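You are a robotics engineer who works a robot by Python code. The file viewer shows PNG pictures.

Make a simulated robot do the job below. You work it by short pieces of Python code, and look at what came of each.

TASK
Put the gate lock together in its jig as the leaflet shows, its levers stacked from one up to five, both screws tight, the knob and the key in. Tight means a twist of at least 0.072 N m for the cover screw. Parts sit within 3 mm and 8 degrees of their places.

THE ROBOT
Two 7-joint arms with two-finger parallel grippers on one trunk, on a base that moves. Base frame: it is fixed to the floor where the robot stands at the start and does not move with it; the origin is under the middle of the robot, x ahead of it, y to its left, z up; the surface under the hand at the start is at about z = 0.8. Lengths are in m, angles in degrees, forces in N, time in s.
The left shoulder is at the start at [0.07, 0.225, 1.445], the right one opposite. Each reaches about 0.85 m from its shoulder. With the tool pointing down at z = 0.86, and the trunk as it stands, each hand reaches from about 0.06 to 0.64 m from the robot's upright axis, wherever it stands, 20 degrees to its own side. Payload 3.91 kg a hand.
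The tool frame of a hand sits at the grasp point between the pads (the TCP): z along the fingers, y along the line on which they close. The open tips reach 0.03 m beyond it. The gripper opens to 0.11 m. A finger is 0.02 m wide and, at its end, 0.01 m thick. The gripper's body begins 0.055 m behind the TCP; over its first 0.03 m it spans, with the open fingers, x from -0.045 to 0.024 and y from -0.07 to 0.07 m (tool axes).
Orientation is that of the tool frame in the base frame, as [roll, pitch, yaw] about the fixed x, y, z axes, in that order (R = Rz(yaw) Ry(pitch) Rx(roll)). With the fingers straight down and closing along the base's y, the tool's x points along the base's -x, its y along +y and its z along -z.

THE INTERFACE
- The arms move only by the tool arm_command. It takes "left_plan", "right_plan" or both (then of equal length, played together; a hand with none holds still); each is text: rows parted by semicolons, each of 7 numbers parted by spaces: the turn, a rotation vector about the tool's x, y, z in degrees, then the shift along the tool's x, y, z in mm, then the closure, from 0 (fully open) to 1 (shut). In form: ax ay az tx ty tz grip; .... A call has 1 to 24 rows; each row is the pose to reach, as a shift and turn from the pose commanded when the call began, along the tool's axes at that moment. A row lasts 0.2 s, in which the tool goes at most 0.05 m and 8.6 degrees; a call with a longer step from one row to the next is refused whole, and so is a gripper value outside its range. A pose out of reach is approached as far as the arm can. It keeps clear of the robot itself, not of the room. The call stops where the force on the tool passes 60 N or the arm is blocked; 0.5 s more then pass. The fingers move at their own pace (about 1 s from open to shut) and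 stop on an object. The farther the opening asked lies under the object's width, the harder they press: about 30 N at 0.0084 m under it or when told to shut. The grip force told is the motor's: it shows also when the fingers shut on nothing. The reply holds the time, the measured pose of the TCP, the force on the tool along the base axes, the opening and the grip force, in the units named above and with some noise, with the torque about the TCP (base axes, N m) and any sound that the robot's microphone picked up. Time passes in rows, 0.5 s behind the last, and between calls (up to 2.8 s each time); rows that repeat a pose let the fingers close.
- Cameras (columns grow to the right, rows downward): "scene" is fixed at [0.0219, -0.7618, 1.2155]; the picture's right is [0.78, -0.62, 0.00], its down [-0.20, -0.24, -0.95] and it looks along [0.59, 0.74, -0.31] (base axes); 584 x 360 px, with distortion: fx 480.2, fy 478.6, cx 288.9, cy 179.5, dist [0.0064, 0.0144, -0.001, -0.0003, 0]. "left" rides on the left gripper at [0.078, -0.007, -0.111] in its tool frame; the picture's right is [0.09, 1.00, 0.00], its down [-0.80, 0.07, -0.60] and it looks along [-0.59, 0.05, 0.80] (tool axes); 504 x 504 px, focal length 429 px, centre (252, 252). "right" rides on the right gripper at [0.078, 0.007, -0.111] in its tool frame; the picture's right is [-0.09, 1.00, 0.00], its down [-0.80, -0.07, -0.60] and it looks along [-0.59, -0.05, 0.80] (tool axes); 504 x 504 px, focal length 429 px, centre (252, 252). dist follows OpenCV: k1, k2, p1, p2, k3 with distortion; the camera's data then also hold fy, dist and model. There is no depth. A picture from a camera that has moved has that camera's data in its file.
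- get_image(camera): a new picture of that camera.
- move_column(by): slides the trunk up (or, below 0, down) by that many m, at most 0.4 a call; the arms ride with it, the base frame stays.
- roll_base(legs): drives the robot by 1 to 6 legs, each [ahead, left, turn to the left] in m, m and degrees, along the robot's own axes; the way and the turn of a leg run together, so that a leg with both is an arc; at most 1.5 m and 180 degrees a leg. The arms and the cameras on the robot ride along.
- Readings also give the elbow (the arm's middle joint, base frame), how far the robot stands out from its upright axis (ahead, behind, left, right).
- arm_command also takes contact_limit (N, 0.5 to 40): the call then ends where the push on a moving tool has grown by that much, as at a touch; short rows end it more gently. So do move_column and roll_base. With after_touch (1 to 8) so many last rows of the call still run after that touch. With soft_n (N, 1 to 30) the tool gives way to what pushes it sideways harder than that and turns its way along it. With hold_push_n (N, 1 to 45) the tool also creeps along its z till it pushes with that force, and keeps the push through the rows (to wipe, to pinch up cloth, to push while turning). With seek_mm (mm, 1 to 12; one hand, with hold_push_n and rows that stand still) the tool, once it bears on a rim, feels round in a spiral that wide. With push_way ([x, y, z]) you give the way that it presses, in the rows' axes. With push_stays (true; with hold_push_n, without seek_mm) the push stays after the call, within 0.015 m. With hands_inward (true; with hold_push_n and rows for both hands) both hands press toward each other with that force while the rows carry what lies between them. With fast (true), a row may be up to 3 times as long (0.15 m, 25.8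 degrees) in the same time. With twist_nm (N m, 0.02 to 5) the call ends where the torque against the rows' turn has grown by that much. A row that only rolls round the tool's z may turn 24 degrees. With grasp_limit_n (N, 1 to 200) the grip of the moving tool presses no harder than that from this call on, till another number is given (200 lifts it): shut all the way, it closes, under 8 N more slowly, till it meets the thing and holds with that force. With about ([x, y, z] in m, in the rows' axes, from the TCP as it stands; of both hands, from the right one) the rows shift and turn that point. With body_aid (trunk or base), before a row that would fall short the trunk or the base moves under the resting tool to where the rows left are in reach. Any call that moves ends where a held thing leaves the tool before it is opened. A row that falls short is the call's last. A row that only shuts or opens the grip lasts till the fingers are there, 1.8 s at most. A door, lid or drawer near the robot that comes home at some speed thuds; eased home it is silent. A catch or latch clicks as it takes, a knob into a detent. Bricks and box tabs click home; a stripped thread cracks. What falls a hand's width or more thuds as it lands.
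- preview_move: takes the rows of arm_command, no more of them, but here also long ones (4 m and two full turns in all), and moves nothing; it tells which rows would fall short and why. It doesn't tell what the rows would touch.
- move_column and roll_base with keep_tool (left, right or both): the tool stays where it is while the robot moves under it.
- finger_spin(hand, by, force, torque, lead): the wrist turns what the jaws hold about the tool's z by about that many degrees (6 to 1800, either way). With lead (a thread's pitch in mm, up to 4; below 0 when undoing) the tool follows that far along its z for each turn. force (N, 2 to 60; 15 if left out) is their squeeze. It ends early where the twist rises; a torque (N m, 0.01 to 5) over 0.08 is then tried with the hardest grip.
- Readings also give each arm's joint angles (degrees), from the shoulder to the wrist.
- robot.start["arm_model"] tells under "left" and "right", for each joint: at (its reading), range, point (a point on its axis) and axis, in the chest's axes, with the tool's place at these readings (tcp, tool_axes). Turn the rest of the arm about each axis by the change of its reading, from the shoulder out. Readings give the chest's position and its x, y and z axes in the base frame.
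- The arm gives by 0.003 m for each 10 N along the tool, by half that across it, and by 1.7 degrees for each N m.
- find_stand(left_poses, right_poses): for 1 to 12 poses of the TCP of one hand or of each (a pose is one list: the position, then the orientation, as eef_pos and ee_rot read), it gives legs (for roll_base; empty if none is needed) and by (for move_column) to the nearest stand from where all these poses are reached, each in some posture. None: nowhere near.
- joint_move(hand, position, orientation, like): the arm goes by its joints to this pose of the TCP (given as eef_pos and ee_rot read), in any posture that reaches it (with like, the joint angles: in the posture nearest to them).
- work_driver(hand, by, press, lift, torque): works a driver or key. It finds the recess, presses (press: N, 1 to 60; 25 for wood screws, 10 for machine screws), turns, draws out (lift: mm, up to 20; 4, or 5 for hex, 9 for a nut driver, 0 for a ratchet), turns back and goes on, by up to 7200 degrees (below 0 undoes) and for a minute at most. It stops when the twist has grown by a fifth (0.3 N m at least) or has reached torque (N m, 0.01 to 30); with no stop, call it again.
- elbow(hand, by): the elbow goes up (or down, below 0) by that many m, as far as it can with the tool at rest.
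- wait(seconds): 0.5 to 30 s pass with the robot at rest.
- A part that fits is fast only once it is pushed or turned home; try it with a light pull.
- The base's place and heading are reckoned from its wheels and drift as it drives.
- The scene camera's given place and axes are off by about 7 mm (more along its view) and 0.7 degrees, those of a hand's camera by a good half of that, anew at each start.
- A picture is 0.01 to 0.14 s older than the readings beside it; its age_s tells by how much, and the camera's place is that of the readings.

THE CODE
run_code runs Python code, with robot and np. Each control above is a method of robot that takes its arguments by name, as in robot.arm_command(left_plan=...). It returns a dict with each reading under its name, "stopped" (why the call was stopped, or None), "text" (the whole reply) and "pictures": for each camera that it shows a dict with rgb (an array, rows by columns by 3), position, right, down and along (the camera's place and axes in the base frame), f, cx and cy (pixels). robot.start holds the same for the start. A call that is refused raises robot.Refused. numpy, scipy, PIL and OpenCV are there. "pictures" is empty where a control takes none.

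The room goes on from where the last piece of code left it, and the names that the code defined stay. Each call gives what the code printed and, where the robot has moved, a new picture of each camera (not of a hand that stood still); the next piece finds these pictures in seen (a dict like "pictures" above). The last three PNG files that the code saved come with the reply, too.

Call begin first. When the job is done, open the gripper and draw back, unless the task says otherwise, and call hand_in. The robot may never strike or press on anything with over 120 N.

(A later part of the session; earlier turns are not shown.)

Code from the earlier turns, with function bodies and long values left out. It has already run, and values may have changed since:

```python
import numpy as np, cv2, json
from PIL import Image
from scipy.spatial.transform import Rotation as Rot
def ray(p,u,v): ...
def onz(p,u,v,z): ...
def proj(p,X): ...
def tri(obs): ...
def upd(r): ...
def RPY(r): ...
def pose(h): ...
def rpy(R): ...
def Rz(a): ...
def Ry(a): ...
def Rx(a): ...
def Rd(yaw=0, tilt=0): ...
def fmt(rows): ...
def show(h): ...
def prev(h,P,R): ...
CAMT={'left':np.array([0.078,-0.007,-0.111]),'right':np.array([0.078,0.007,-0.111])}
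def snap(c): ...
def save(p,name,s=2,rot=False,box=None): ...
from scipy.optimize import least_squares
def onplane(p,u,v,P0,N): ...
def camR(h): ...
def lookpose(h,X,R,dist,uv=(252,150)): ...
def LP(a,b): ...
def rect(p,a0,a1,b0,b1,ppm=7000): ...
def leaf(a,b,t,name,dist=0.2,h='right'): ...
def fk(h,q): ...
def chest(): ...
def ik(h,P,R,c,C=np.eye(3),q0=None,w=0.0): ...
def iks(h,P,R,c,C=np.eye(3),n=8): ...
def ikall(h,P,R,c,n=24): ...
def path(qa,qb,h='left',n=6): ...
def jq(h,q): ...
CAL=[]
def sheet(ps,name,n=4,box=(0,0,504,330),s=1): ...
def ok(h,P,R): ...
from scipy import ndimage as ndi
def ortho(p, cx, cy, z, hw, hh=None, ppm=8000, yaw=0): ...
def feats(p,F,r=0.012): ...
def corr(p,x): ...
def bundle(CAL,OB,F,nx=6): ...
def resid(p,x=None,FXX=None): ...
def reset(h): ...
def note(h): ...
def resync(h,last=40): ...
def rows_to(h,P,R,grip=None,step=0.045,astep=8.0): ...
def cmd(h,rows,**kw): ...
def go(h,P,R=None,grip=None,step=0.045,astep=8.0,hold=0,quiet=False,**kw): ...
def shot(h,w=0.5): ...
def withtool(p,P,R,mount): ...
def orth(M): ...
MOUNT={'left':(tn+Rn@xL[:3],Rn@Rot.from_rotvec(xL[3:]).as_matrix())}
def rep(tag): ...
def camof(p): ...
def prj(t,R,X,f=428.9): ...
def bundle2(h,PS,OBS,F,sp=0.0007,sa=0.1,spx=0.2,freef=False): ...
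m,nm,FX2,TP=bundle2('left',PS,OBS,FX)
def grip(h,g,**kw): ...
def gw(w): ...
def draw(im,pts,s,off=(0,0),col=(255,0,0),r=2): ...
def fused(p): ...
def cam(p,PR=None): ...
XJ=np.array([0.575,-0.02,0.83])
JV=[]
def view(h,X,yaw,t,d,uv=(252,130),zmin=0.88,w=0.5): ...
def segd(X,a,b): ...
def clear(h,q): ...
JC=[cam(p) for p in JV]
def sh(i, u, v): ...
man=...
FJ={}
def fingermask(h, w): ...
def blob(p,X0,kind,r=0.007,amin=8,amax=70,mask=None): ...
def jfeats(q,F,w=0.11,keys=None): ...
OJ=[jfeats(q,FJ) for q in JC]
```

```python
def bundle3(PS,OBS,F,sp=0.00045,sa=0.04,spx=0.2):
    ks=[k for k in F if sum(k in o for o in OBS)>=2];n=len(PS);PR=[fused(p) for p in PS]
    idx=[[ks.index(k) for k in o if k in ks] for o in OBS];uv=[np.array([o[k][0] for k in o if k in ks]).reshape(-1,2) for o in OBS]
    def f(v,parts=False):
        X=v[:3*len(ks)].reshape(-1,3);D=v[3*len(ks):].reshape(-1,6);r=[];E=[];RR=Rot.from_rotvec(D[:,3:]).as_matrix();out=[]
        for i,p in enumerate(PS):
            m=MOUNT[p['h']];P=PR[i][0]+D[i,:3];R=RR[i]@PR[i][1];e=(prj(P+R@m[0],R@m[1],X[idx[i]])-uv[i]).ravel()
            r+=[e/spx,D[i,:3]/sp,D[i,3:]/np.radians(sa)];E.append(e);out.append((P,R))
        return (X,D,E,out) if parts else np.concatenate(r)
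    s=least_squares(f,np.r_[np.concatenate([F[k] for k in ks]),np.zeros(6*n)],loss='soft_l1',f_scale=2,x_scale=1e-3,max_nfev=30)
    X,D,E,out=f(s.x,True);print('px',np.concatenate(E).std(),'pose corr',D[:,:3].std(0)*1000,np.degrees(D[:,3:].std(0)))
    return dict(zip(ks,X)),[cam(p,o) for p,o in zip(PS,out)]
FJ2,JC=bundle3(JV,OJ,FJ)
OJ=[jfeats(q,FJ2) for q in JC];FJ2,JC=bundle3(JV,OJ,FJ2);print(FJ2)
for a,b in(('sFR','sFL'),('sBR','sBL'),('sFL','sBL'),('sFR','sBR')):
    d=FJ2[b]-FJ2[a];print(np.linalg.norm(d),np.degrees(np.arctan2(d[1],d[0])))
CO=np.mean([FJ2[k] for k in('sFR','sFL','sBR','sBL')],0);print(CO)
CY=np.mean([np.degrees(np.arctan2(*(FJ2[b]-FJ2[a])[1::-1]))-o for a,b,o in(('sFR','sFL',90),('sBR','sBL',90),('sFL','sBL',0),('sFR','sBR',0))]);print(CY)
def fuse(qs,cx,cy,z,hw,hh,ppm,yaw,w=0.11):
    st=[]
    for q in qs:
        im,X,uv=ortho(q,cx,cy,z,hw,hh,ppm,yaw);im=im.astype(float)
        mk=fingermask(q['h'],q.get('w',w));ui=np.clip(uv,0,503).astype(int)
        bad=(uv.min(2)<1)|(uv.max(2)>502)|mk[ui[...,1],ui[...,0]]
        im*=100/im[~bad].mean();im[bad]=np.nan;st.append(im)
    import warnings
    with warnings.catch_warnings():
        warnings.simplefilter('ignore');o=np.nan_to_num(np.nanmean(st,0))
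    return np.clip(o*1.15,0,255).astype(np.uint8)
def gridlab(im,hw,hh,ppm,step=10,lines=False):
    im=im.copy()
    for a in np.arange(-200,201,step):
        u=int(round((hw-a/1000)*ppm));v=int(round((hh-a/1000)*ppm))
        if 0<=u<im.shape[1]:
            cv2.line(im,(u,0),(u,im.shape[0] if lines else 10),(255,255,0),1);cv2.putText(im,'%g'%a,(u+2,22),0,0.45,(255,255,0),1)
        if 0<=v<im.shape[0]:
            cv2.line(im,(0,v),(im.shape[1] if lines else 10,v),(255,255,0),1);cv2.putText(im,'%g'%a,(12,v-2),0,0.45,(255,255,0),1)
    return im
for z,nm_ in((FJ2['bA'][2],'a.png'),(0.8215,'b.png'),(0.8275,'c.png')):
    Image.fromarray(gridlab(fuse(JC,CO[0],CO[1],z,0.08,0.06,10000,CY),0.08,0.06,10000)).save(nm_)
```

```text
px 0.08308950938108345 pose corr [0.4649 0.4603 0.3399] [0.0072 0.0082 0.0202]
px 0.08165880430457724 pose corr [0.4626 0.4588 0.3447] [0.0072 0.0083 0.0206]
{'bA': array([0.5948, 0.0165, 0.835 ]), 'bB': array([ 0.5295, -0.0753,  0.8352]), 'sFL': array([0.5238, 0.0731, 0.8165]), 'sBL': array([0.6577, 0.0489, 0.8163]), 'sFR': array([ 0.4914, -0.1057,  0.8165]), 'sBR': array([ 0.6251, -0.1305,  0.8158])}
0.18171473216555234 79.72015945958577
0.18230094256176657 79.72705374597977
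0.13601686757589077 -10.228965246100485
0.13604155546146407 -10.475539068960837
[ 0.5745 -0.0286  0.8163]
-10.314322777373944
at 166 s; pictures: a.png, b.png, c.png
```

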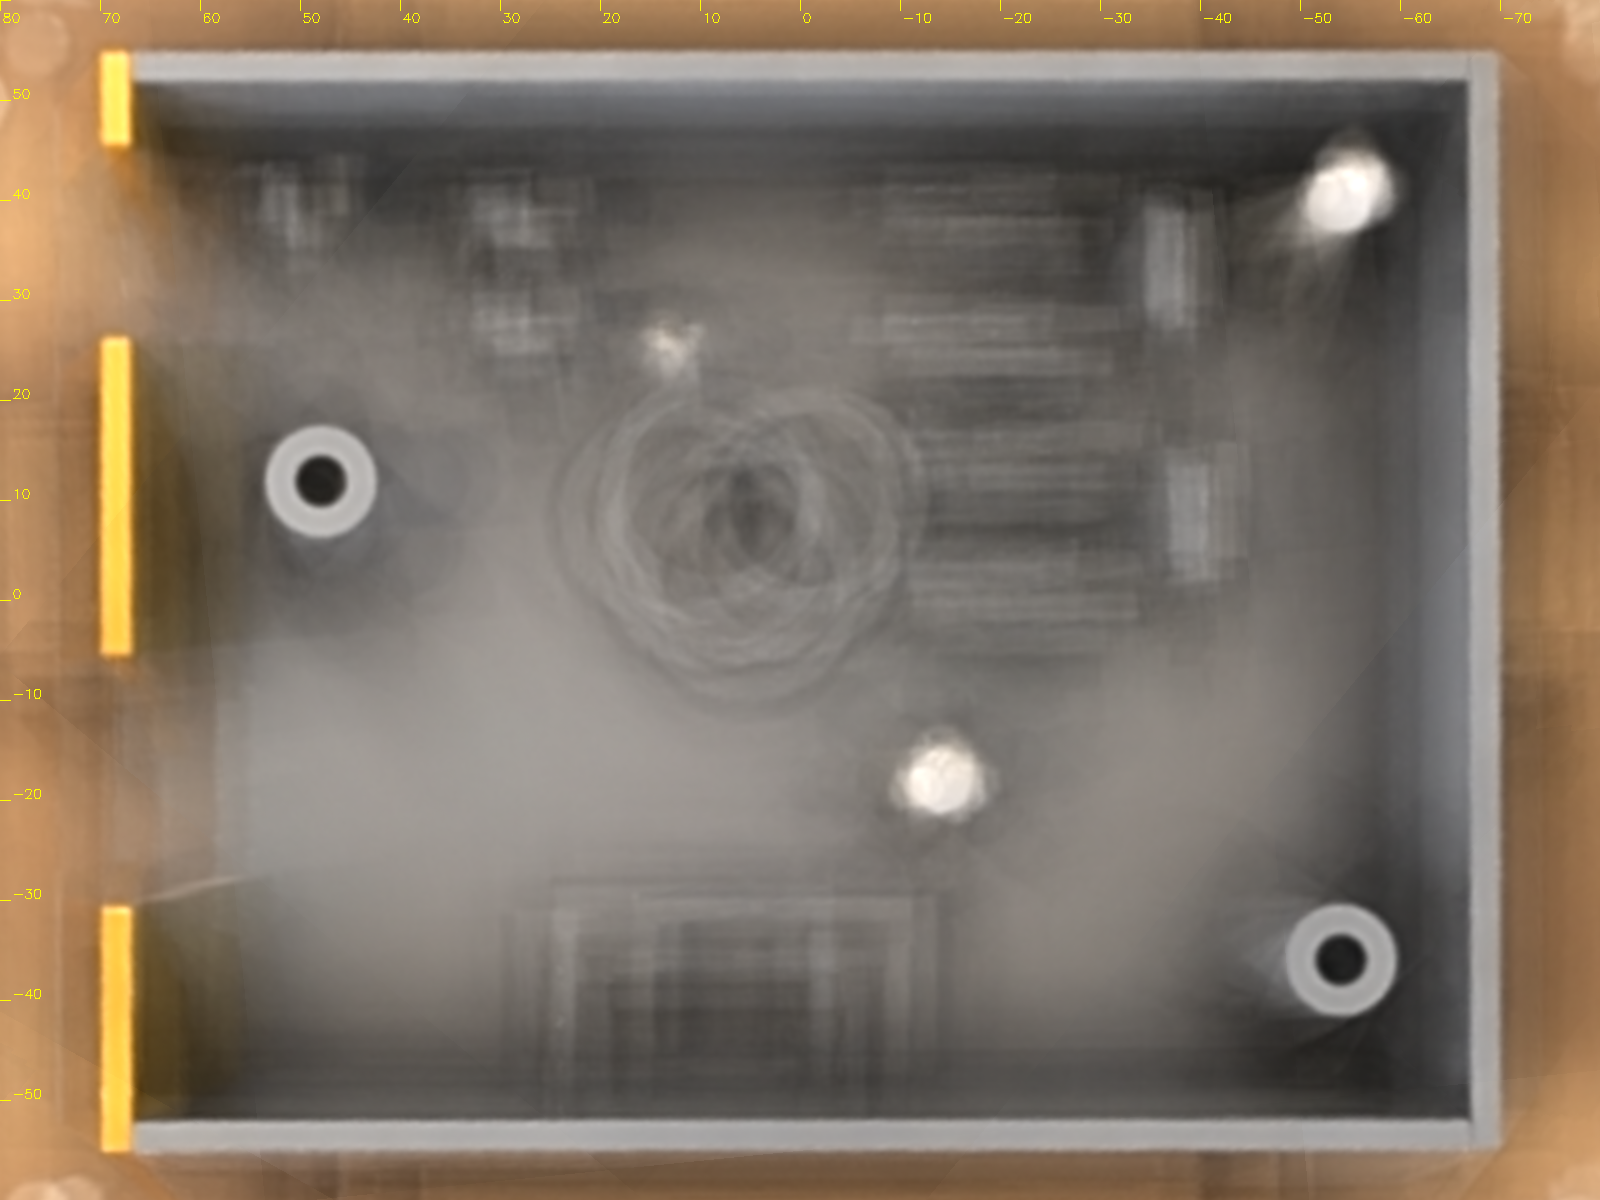

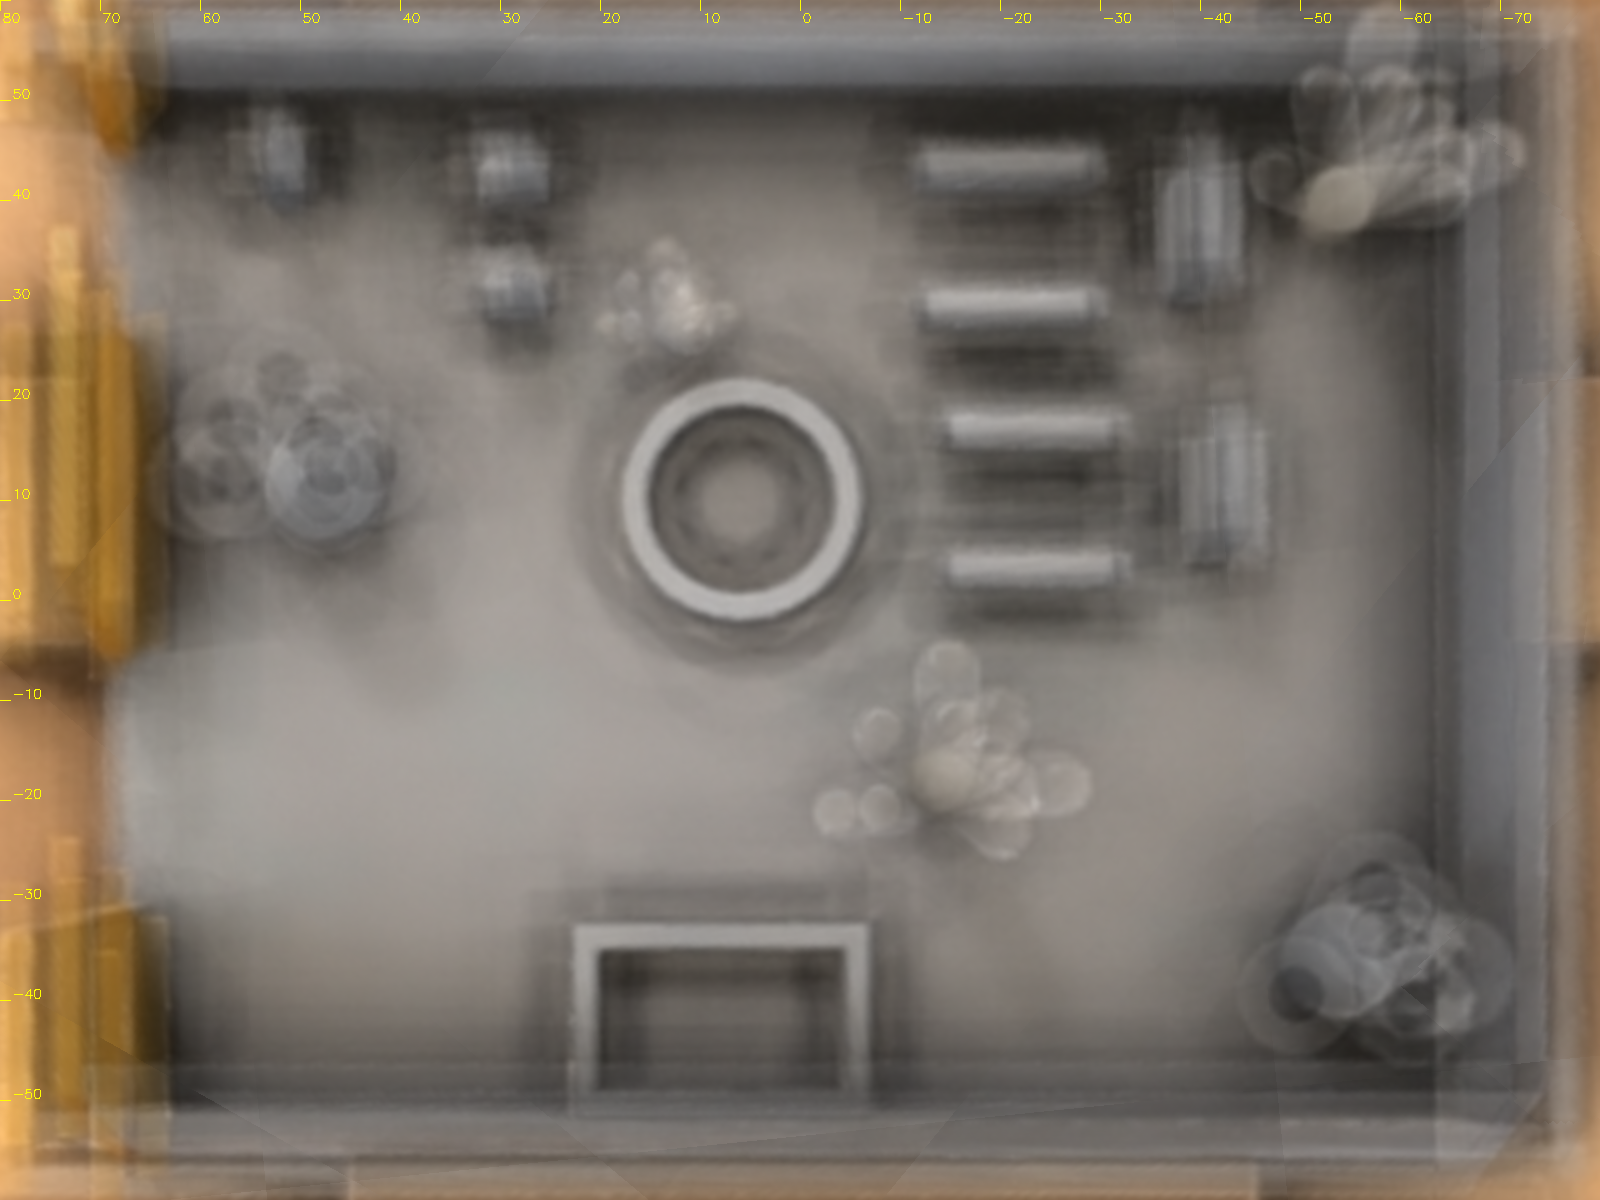

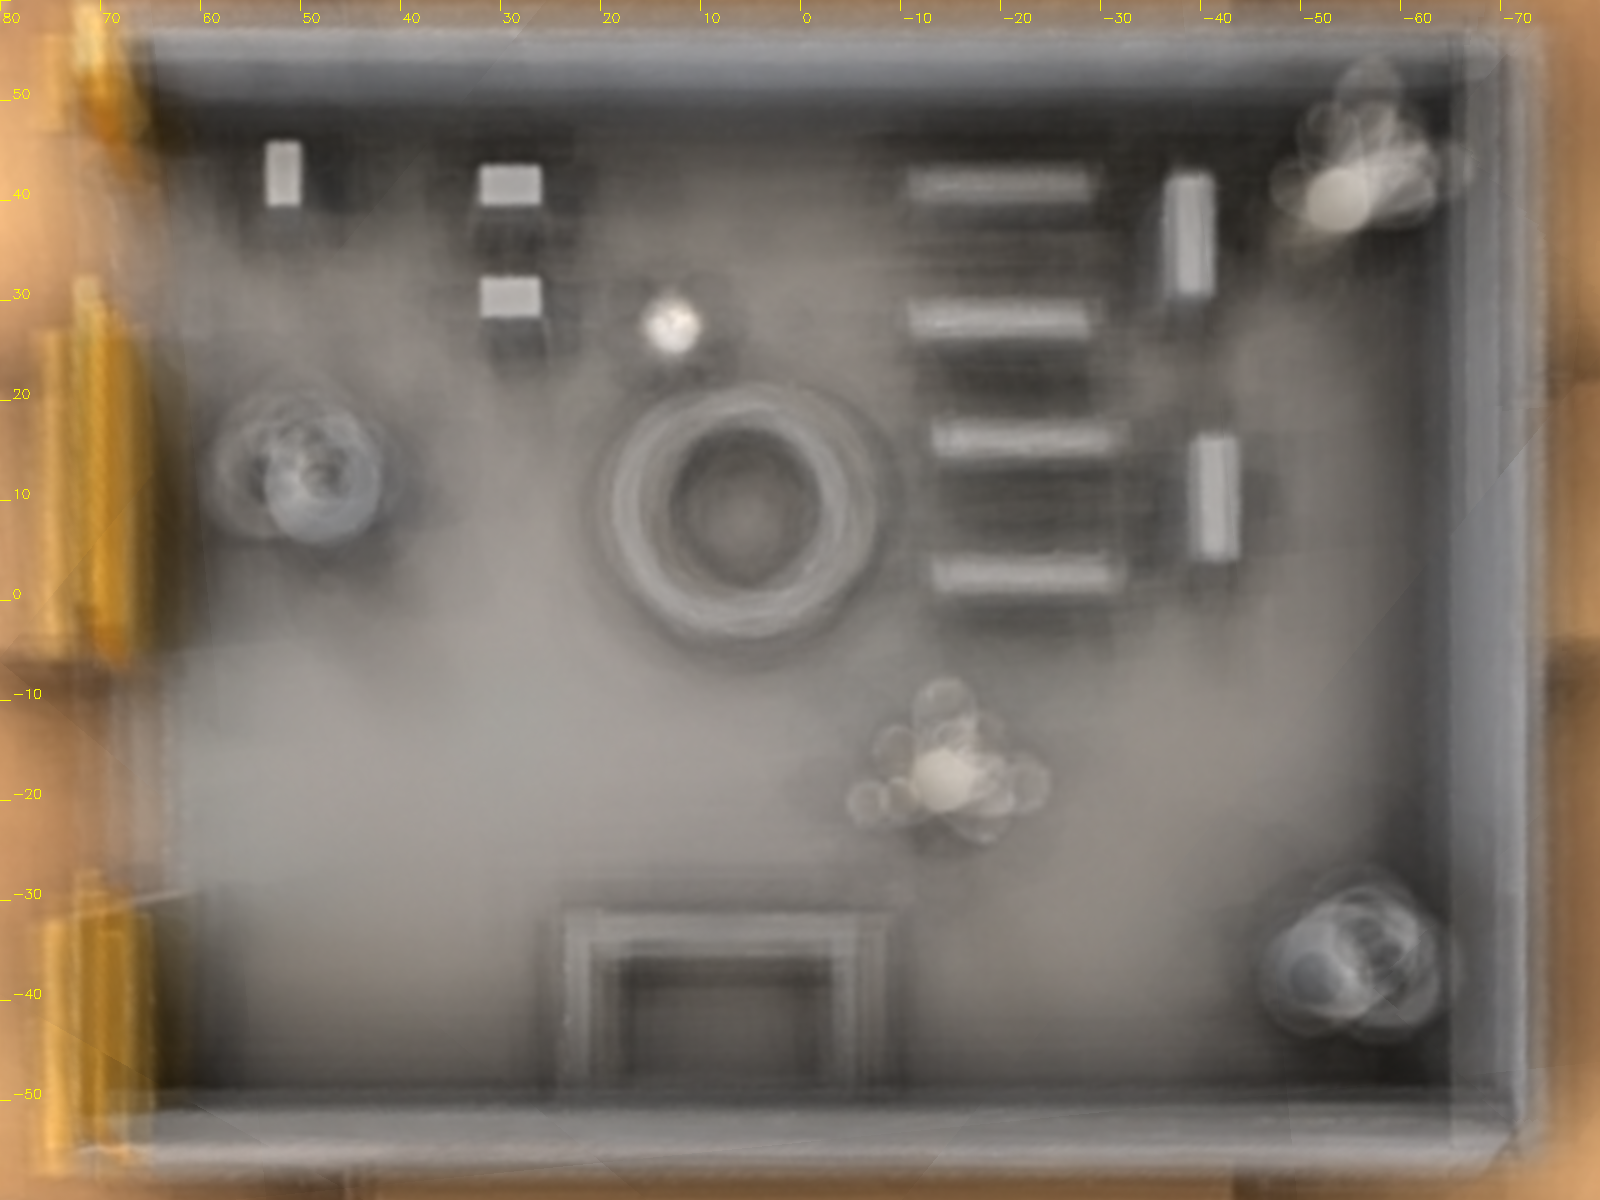

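```python
def C2W(x,y,z): return np.array([CO[0],CO[1],0])+Rz(CY)@np.array([x/1000,y/1000,0])+[0,0,z]
def W2C(X):
    d=Rz(-CY)@(np.array(X)-[CO[0],CO[1],0]);return np.array([d[0]*1000,d[1]*1000,X[2]])
def focus(qs,X,hw,hh,zs,yaw=0):
    sc_=[]
    for z in zs:
        f=fuse(qs,X[0],X[1],z,hw,hh,6000,yaw).astype(float).mean(2)
        sc_.append((cv2.Sobel(f,-1,1,0)**2+cv2.Sobel(f,-1,0,1)**2).mean())
    sc_=np.array(sc_);return zs[sc_.argmax()],np.round(sc_/sc_.max(),2)
zs=np.arange(0.816,0.843,0.0005)
for n_,(x,y,hw,hh) in dict(ring=(10,6,.014,.014),pocket=(-38,8,.017,.008),rib=(10,-22,.011,.01),endw=(10,-41.5,.004,.008),guide=(36,29,.005,.009),pin=(-18,-14,.004,.004),pin2=(40,-54,.004,.004),pin3=(27.3,12.8,.003,.003),edge=(-18,69,.004,.008)).items():
    print(n_,focus(JC,C2W(x,y,0),hw,hh,zs,CY)[0])
ims=[gridlab(fuse(JC,*C2W(-30,0,0)[:2],z,0.03,0.026,12000,CY),0.03,0.026,12000) for z in (0.818,0.821,0.838,0.8405)]
Image.fromarray(np.vstack([np.hstack(ims[:2]),np.hstack(ims[2:])])).save('a.png')
go('left',[0.6,0.15,0.96],Rd(30,3),quiet=True)
XB=np.array([0.745,0.464,0.805])
for yaw in(0,20,-40,-90):
    R=Rd(yaw,0);P=lookpose('left',XB,R,0.22,(252,130));print(P,ok('left',P,R))
print(robot.find_stand(left_poses=[[0.745,0.47,0.835]+list(rpy(Rd(20))),[0.79,0.29,0.84]+list(rpy(Rd(-10))),[0.57,-0.03,0.85]+list(rpy(Rd(-100)))]))
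```

```text
RuntimeWarning: Mean of empty slice.
  im*=100/im[~bad].mean();im[bad]=np.nan;st.append(im)
numpy/_core/_methods.py:144: RuntimeWarning: invalid value encountered in scalar divide
  ret = ret.dtype.type(ret / rcount)
code33:26: RuntimeWarning: Mean of empty slice.
  im*=100/im[~bad].mean();im[bad]=np.nan;st.append(im)
numpy/_core/_methods.py:144: RuntimeWarning: invalid value encountered in scalar divide
  ret = ret.dtype.type(ret / rcount)
code33:26: RuntimeWarning: Mean of empty slice.
  im*=100/im[~bad].mean();im[bad]=np.nan;st.append(im)
numpy/_core/_methods.py:144: RuntimeWarning: invalid value encountered in scalar divide
  ret = ret.dtype.type(ret / rcount)
code33:26: RuntimeWarning: Mean of empty slice.
  im*=100/im[~bad].mean();im[bad]=np.nan;st.append(im)
numpy/_core/_methods.py:144: RuntimeWarning: invalid value encountered in scalar divide
  ret = ret.dtype.type(ret / rcount)
code33:26: RuntimeWarning: Mean of empty slice.
  im*=100/im[~bad].mean();im[bad]=np.nan;st.append(im)
numpy/_core/_methods.py:144: RuntimeWarning: invalid value encountered in scalar divide
  ret = ret.dtype.type(ret / rcount)
code33:26: RuntimeWarning: Mean of empty slice.
  im*=100/im[~bad].mean();im[bad]=np.nan;st.append(im)
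numpy/_core/_methods.py:144: RuntimeWarning: invalid value encountered in scalar divide
  ret = ret.dtype.type(ret / rcount)
code33:26: RuntimeWarning: Mean of empty slice.
  im*=100/im[~bad].mean();im[bad]=np.nan;st.append(im)
numpy/_core/_methods.py:144: RuntimeWarning: invalid value encountered in scalar divide
  ret = ret.dtype.type(ret / rcount)
code33:26: RuntimeWarning: Mean of empty slice.
  im*=100/im[~bad].mean();im[bad]=np.nan;st.append(im)
numpy/_core/_methods.py:144: RuntimeWarning: invalid value encountered in scalar divide
  ret = ret.dtype.type(ret / rcount)
code33:26: RuntimeWarning: Mean of empty slice.
  im*=100/im[~bad].mean();im[bad]=np.nan;st.append(im)
numpy/_core/_methods.py:144: RuntimeWarning: invalid value encountered in scalar divide
  ret = ret.dtype.type(ret / rcount)
code33:26: RuntimeWarning: Mean of empty slice.
  im*=100/im[~bad].mean();im[bad]=np.nan;st.append(im)
numpy/_core/_methods.py:144: RuntimeWarning: invalid value encountered in scalar divide
  ret = ret.dtype.type(ret / rcount)
code33:26: RuntimeWarning: Mean of empty slice.
  im*=100/im[~bad].mean();im[bad]=np.nan;st.append(im)
numpy/_core/_methods.py:144: RuntimeWarning: invalid value encountered in scalar divide
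  ret = ret.dtype.type(ret / rcount)
code33:26: RuntimeWarning: Mean of empty slice.
  im*=100/im[~bad].mean();im[bad]=np.nan;st.append(im)
numpy/_core/_methods.py:144: RuntimeWarning: invalid value encountered in scalar divide
  ret = ret.dtype.type(ret / rcount)
code33:26: RuntimeWarning: Mean of empty slice.
  im*=100/im[~bad].mean();im[bad]=np.nan;st.append(im)
numpy/_core/_methods.py:144: RuntimeWarning: invalid value encountered in scalar divide
  ret = ret.dtype.type(ret / rcount)
code33:26: RuntimeWarning: Mean of empty slice.
  im*=100/im[~bad].mean();im[bad]=np.nan;st.append(im)
numpy/_core/_methods.py:144: RuntimeWarning: invalid value encountered in scalar divide
  ret = ret.dtype.type(ret / rcount)
code33:26: RuntimeWarning: Mean of empty slice.
  im*=100/im[~bad].mean();im[bad]=np.nan;st.append(im)
numpy/_core/_methods.py:144: RuntimeWarning: invalid value encountered in scalar divide
  ret = ret.dtype.type(ret / rcount)
code33:26: RuntimeWarning: Mean of empty slice.
  im*=100/im[~bad].mean();im[bad]=np.nan;st.append(im)
numpy/_core/_methods.py:144: RuntimeWarning: invalid value encountered in scalar divide
  ret = ret.dtype.type(ret / rcount)
code33:26: RuntimeWarning: Mean of empty slice.
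  im*=100/im[~bad].mean();im[bad]=np.nan;st.append(im)
numpy/_core/_methods.py:144: RuntimeWarning: invalid value encountered in scalar divide
  ret = ret.dtype.type(ret / rcount)
code33:26: RuntimeWarning: Mean of empty slice.
  im*=100/im[~bad].mean();im[bad]=np.nan;st.append(im)
numpy/_core/_methods.py:144: RuntimeWarning: invalid value encountered in scalar divide
  ret = ret.dtype.type(ret / rcount)
code33:26: RuntimeWarning: Mean of empty slice.
  im*=100/im[~bad].mean();im[bad]=np.nan;st.append(im)
numpy/_core/_methods.py:144: RuntimeWarning: invalid value encountered in scalar divide
  ret = ret.dtype.type(ret / rcount)
code33:26: RuntimeWarning: Mean of empty slice.
  im*=100/im[~bad].mean();im[bad]=np.nan;st.append(im)
numpy/_core/_methods.py:144: RuntimeWarning: invalid value encountered in scalar divide
  ret = ret.dtype.type(ret / rcount)
code33:26: RuntimeWarning: Mean of empty slice.
  im*=100/im[~bad].mean();im[bad]=np.nan;st.append(im)
numpy/_core/_methods.py:144: RuntimeWarning: invalid value encountered in scalar divide
  ret = ret.dtype.type(ret / rcount)
code33:26: RuntimeWarning: Mean of empty slice.
  im*=100/im[~bad].mean();im[bad]=np.nan;st.append(im)
numpy/_core/_methods.py:144: RuntimeWarning: invalid value encountered in scalar divide
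  ret = ret.dtype.type(ret / rcount)
code33:26: RuntimeWarning: Mean of empty slice.
  im*=100/im[~bad].mean();im[bad]=np.nan;st.append(im)
numpy/_core/_methods.py:144: RuntimeWarning: invalid value encountered in scalar divide
  ret = ret.dtype.type(ret / rcount)
code33:26: RuntimeWarning: Mean of empty slice.
  im*=100/im[~bad].mean();im[bad]=np.nan;st.append(im)
numpy/_core/_methods.py:144: RuntimeWarning: invalid value encountered in scalar divide
  ret = ret.dtype.type(ret / rcount)
edge 0.8184999999999997
[0.7459 0.4644 0.8999] True
[0.7457 0.4646 0.8999] True
[0.7459 0.4637 0.8999] True
[0.7454 0.4631 0.8999] True
{'stopped': None, 'text': 'legs: [[0.075, 0.0, 0.0]]\nby: -0.2', 'legs': [[0.075, 0.0, 0.0]], 'by': -0.2, 'pictures': {}}
at 168 s; pictures: scene, left, a.png
```

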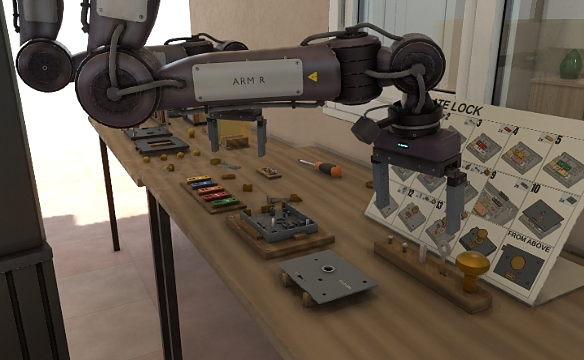

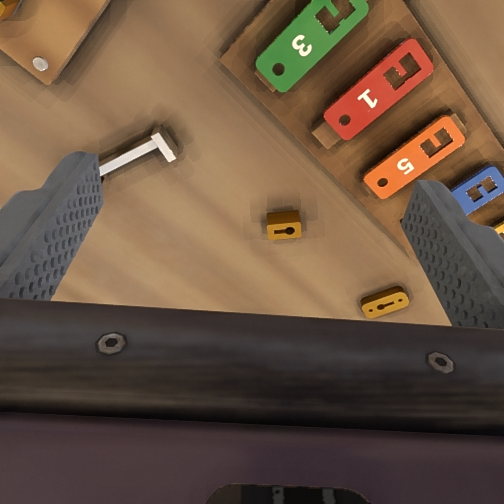

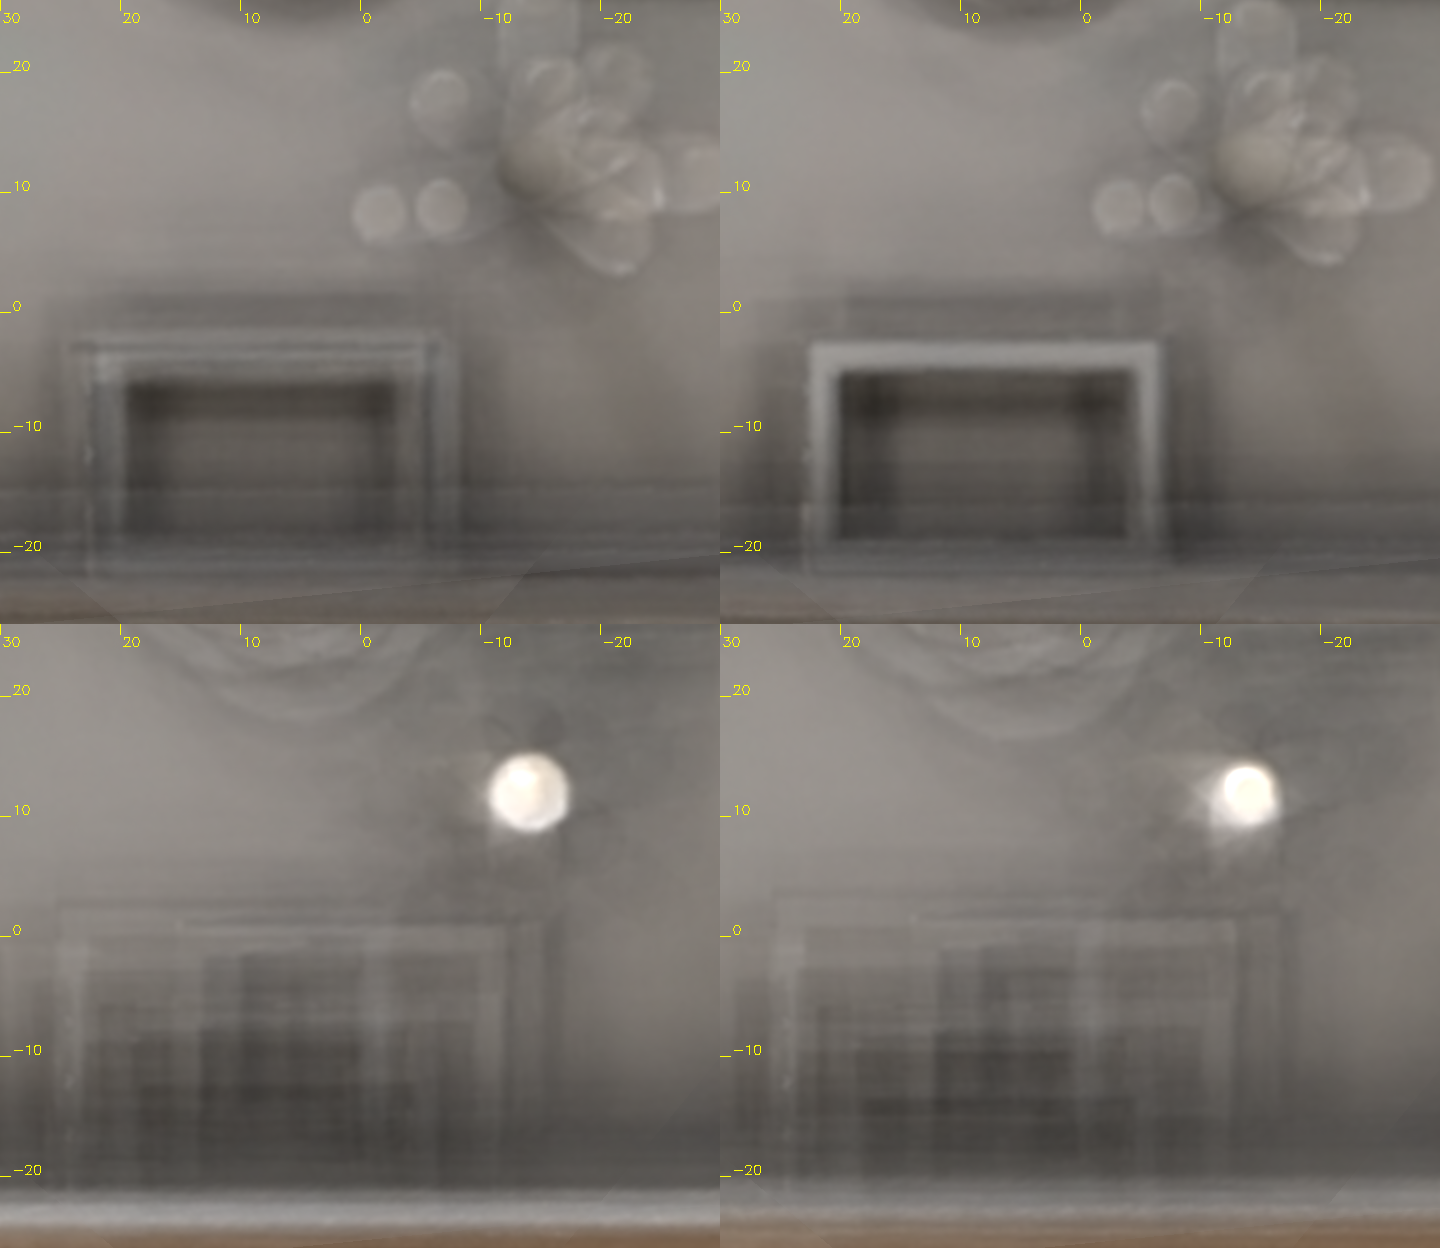

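```python
import warnings;warnings.simplefilter('ignore')
for n_,(x,y,hw,hh) in dict(ring=(10,6,.014,.014),pocket=(-38,8,.017,.008),rib=(10,-22,.011,.01),endw=(10,-41.5,.004,.008),guide=(36,29,.005,.009),pin=(-18,-14,.004,.004),pin2=(40,-54,.004,.004),pin3=(27.3,12.8,.003,.003)).items():
    print(n_,round(focus(JC,C2W(x,y,0),hw,hh,zs,CY)[0],4))
BV=[]
for yaw,t,d in [(60,0,0.22),(0,0,0.22),(-60,0,0.22),(-120,0,0.22)]:
    p=view('left',XB,yaw,t,d)
    if p: BV.append(p);print(yaw,t,p['tp'],p['q'])
sheet(BV,'a.png',2,s=1.5)
```

```text
ring 0.8225
pocket 0.8225
rib 0.8245
endw 0.8295
guide 0.8275
pin 0.8405
pin2 0.8395
pin3 0.8315
60 0 [0.7415 0.4642 0.8998] [32.6, 15.4, 22.1, 37.8, -1.0, -73.4, 34.0]
0 0 [0.7451 0.4628 0.8979] [35.3, 22.1, 13.3, 30.5, -26.9, -68.0, 1.5]
-60 0 [0.7455 0.4628 0.8987] [41.8, 27.2, -1.7, 20.4, -42.3, -57.7, -39.9]
-120 0 [0.7443 0.4634 0.8992] [45.4, 28.3, -8.9, 15.6, -46.4, -52.4, -94.5]
at 179 s; pictures: scene, left, a.png
```

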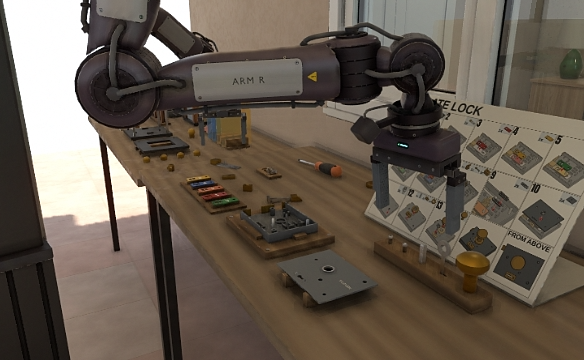

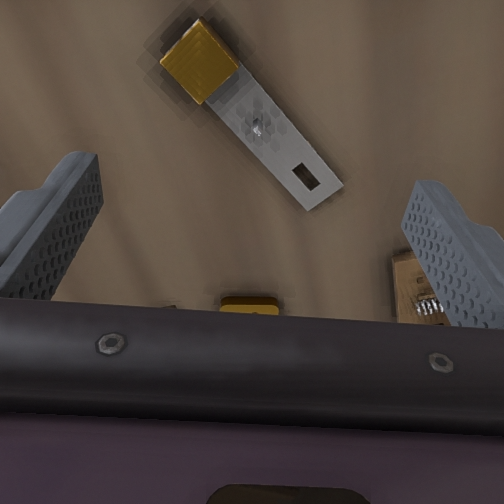

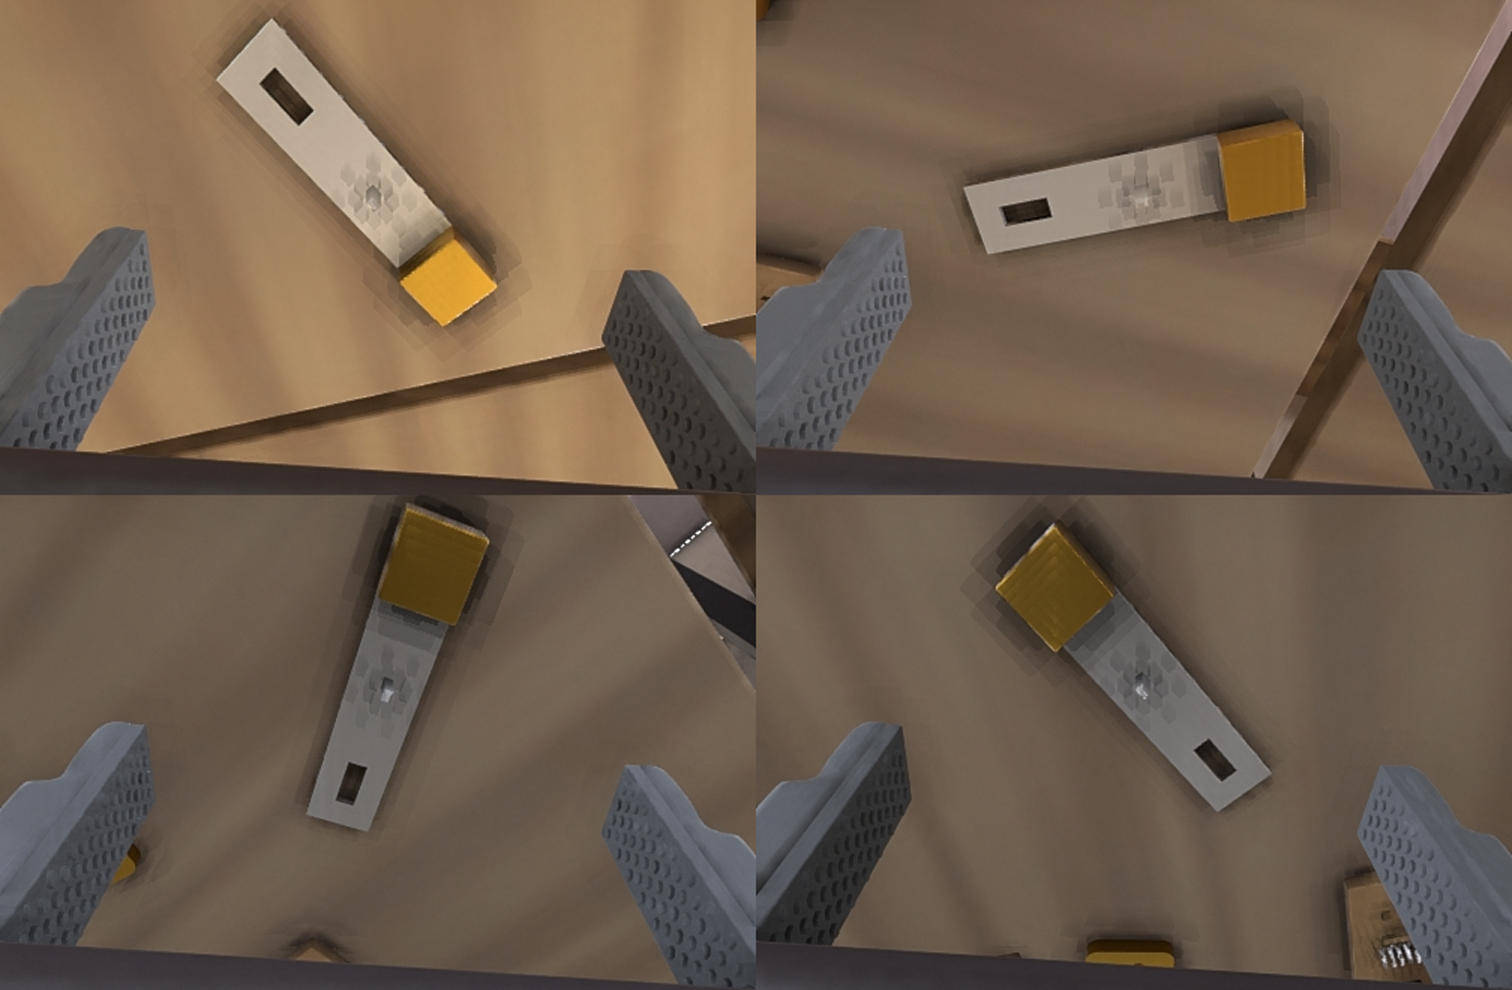

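```python
def sp(i,u,v,n=2,s=1.5): return np.array([(u-756*(i%n)+.5)/s-.5,(v-495*(i//n)+.5)/s-.5])
man={'e1':[(217,78),(988,254),(369,831),(1271,773)],'e2':[(272,19),(964,187),(307,815),(1218,811)],
'ha':[(401,284),(1229,222),(455,625),(1114,595)],'hb':[(455,240),(1218,141),(379,595),(1057,651)],'hc':[(444,326),(1305,208),(489,544),(1055,527)],'hd':[(496,286),(1300,129),(406,511),(997,589)],
'slot':[(286.5,96.5),(1026.5,211),(351.5,783),(1215,760)],'stump':[(375,202),(1143,201),(386,696),(1140,692)]}
def manbundle(PS,man,conv=sp):
    OBS=[{k:(conv(i,*v[i]),) for k,v in man.items() if v[i] is not None} for i in range(len(PS))]
    qs=[cam(p) for p in PS]
    F={k:tri([(q,*o[k][0]) for q,o in zip(qs,OBS) if k in o])[0] for k in man}
    return bundle3(PS,OBS,F,spx=0.5)
FB,BC=manbundle(BV,man);print(FB)
d=(FB['hc']+FB['hd'])/2-(FB['e1']+FB['e2'])/2;byaw=np.degrees(np.arctan2(d[1],d[0]));print(byaw)
cB=(FB['hc']+FB['hd']+FB['e1']+FB['e2'])/4
ims=[gridlab(fuse(BC,cB[0],cB[1],z,0.06,0.018,12000,byaw-90),0.06,0.018,12000) for z in (FB['e1'][2],FB['ha'][2],FB['stump'][2])]
Image.fromarray(np.vstack(ims)).save('a.png')
```

```text
px 0.6737347985222008 pose corr [0.6634 0.2118 0.187 ] [0.0025 0.0059 0.0079]
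{'e1': array([0.774 , 0.4133, 0.8014]), 'e2': array([0.7511, 0.4068, 0.8019]), 'ha': array([0.7503, 0.4926, 0.8127]), 'hb': array([0.7275, 0.4855, 0.81  ]), 'hc': array([0.7437, 0.5147, 0.8131]), 'hd': array([0.721 , 0.5078, 0.8118]), 'slot': array([0.7576, 0.4265, 0.8011]), 'stump': array([0.7459, 0.4638, 0.813 ])}
106.61433379447742
at 179 s; pictures: a.png
```

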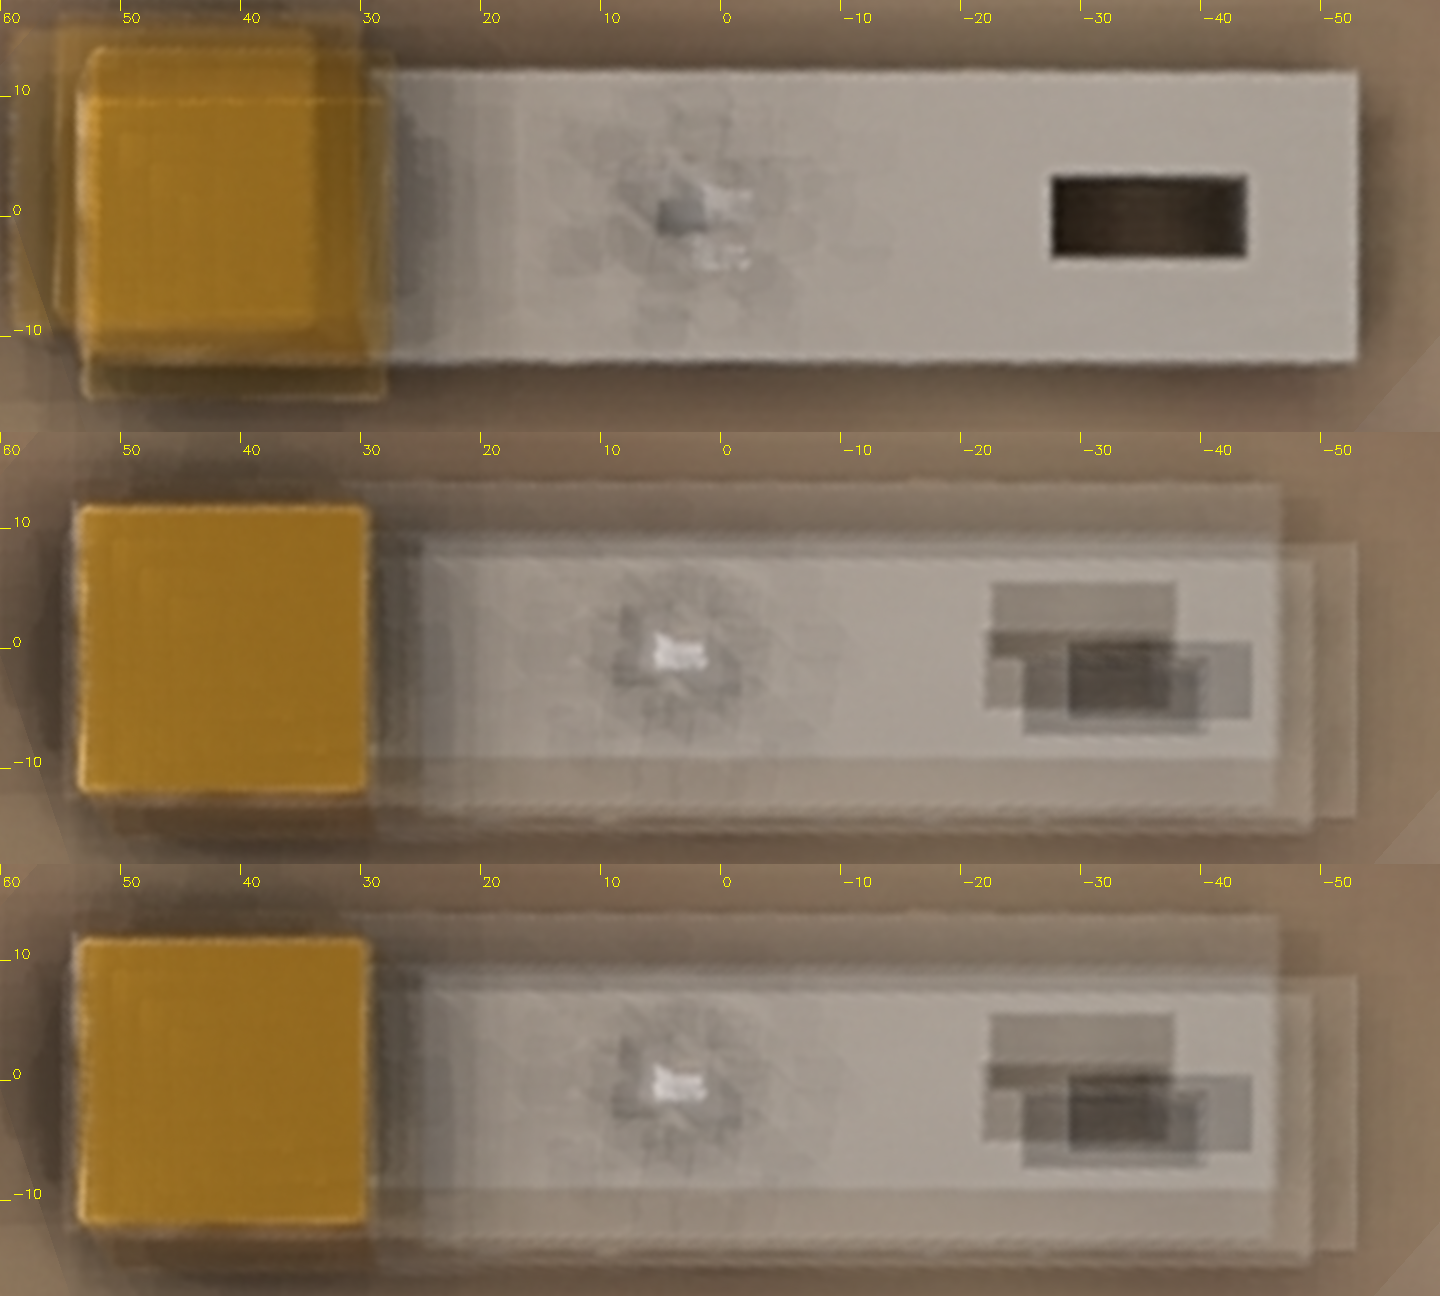

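```python
LOB=[feats(cam(p),FX2) for p in CAL]
FL,LC_=bundle3(CAL,LOB,FX2);print(FL)
ims=[];LY={}
for n_ in '12345':
    hh_,dd=FL['h'+n_],FL['d'+n_];d=dd-hh_;LY[n_]=np.degrees(np.arctan2(d[1],d[0]))
    c_=hh_+Rz(LY[n_])@[0.022,0,0]
    ims.append(gridlab(fuse(LC_,c_[0],c_[1],dd[2],0.04,0.015,10000,LY[n_]-90),0.04,0.015,10000))
print(LY)
ims.append(ims[0]*0)
Image.fromarray(np.vstack([np.hstack(ims[i:i+2]) for i in(0,2,4)])).save('a.png')
```

```text
px 0.05602402662583504 pose corr [0.4407 0.572  0.2147] [0.0068 0.0062 0.0099]
{'d3': array([0.5685, 0.16  , 0.8163]), 'd1': array([0.5687, 0.2092, 0.8163]), 'd5': array([0.586 , 0.2591, 0.8163]), 'd4': array([0.5912, 0.3094, 0.8162]), 'h3': array([0.5849, 0.1572, 0.8162]), 'h1': array([0.5856, 0.2067, 0.8161]), 'h5': array([0.6028, 0.256 , 0.816 ]), 'h4': array([0.6076, 0.3067, 0.816 ]), 'd2': array([0.604 , 0.3576, 0.8161]), 'h2': array([0.6208, 0.3549, 0.8159])}
{'1': np.float64(171.49292599829587), '2': np.float64(170.7587780661775), '3': np.float64(170.31380124622186), '4': np.float64(170.716171338388), '5': np.float64(169.51660237183208)}
at 179 s; pictures: a.png
```

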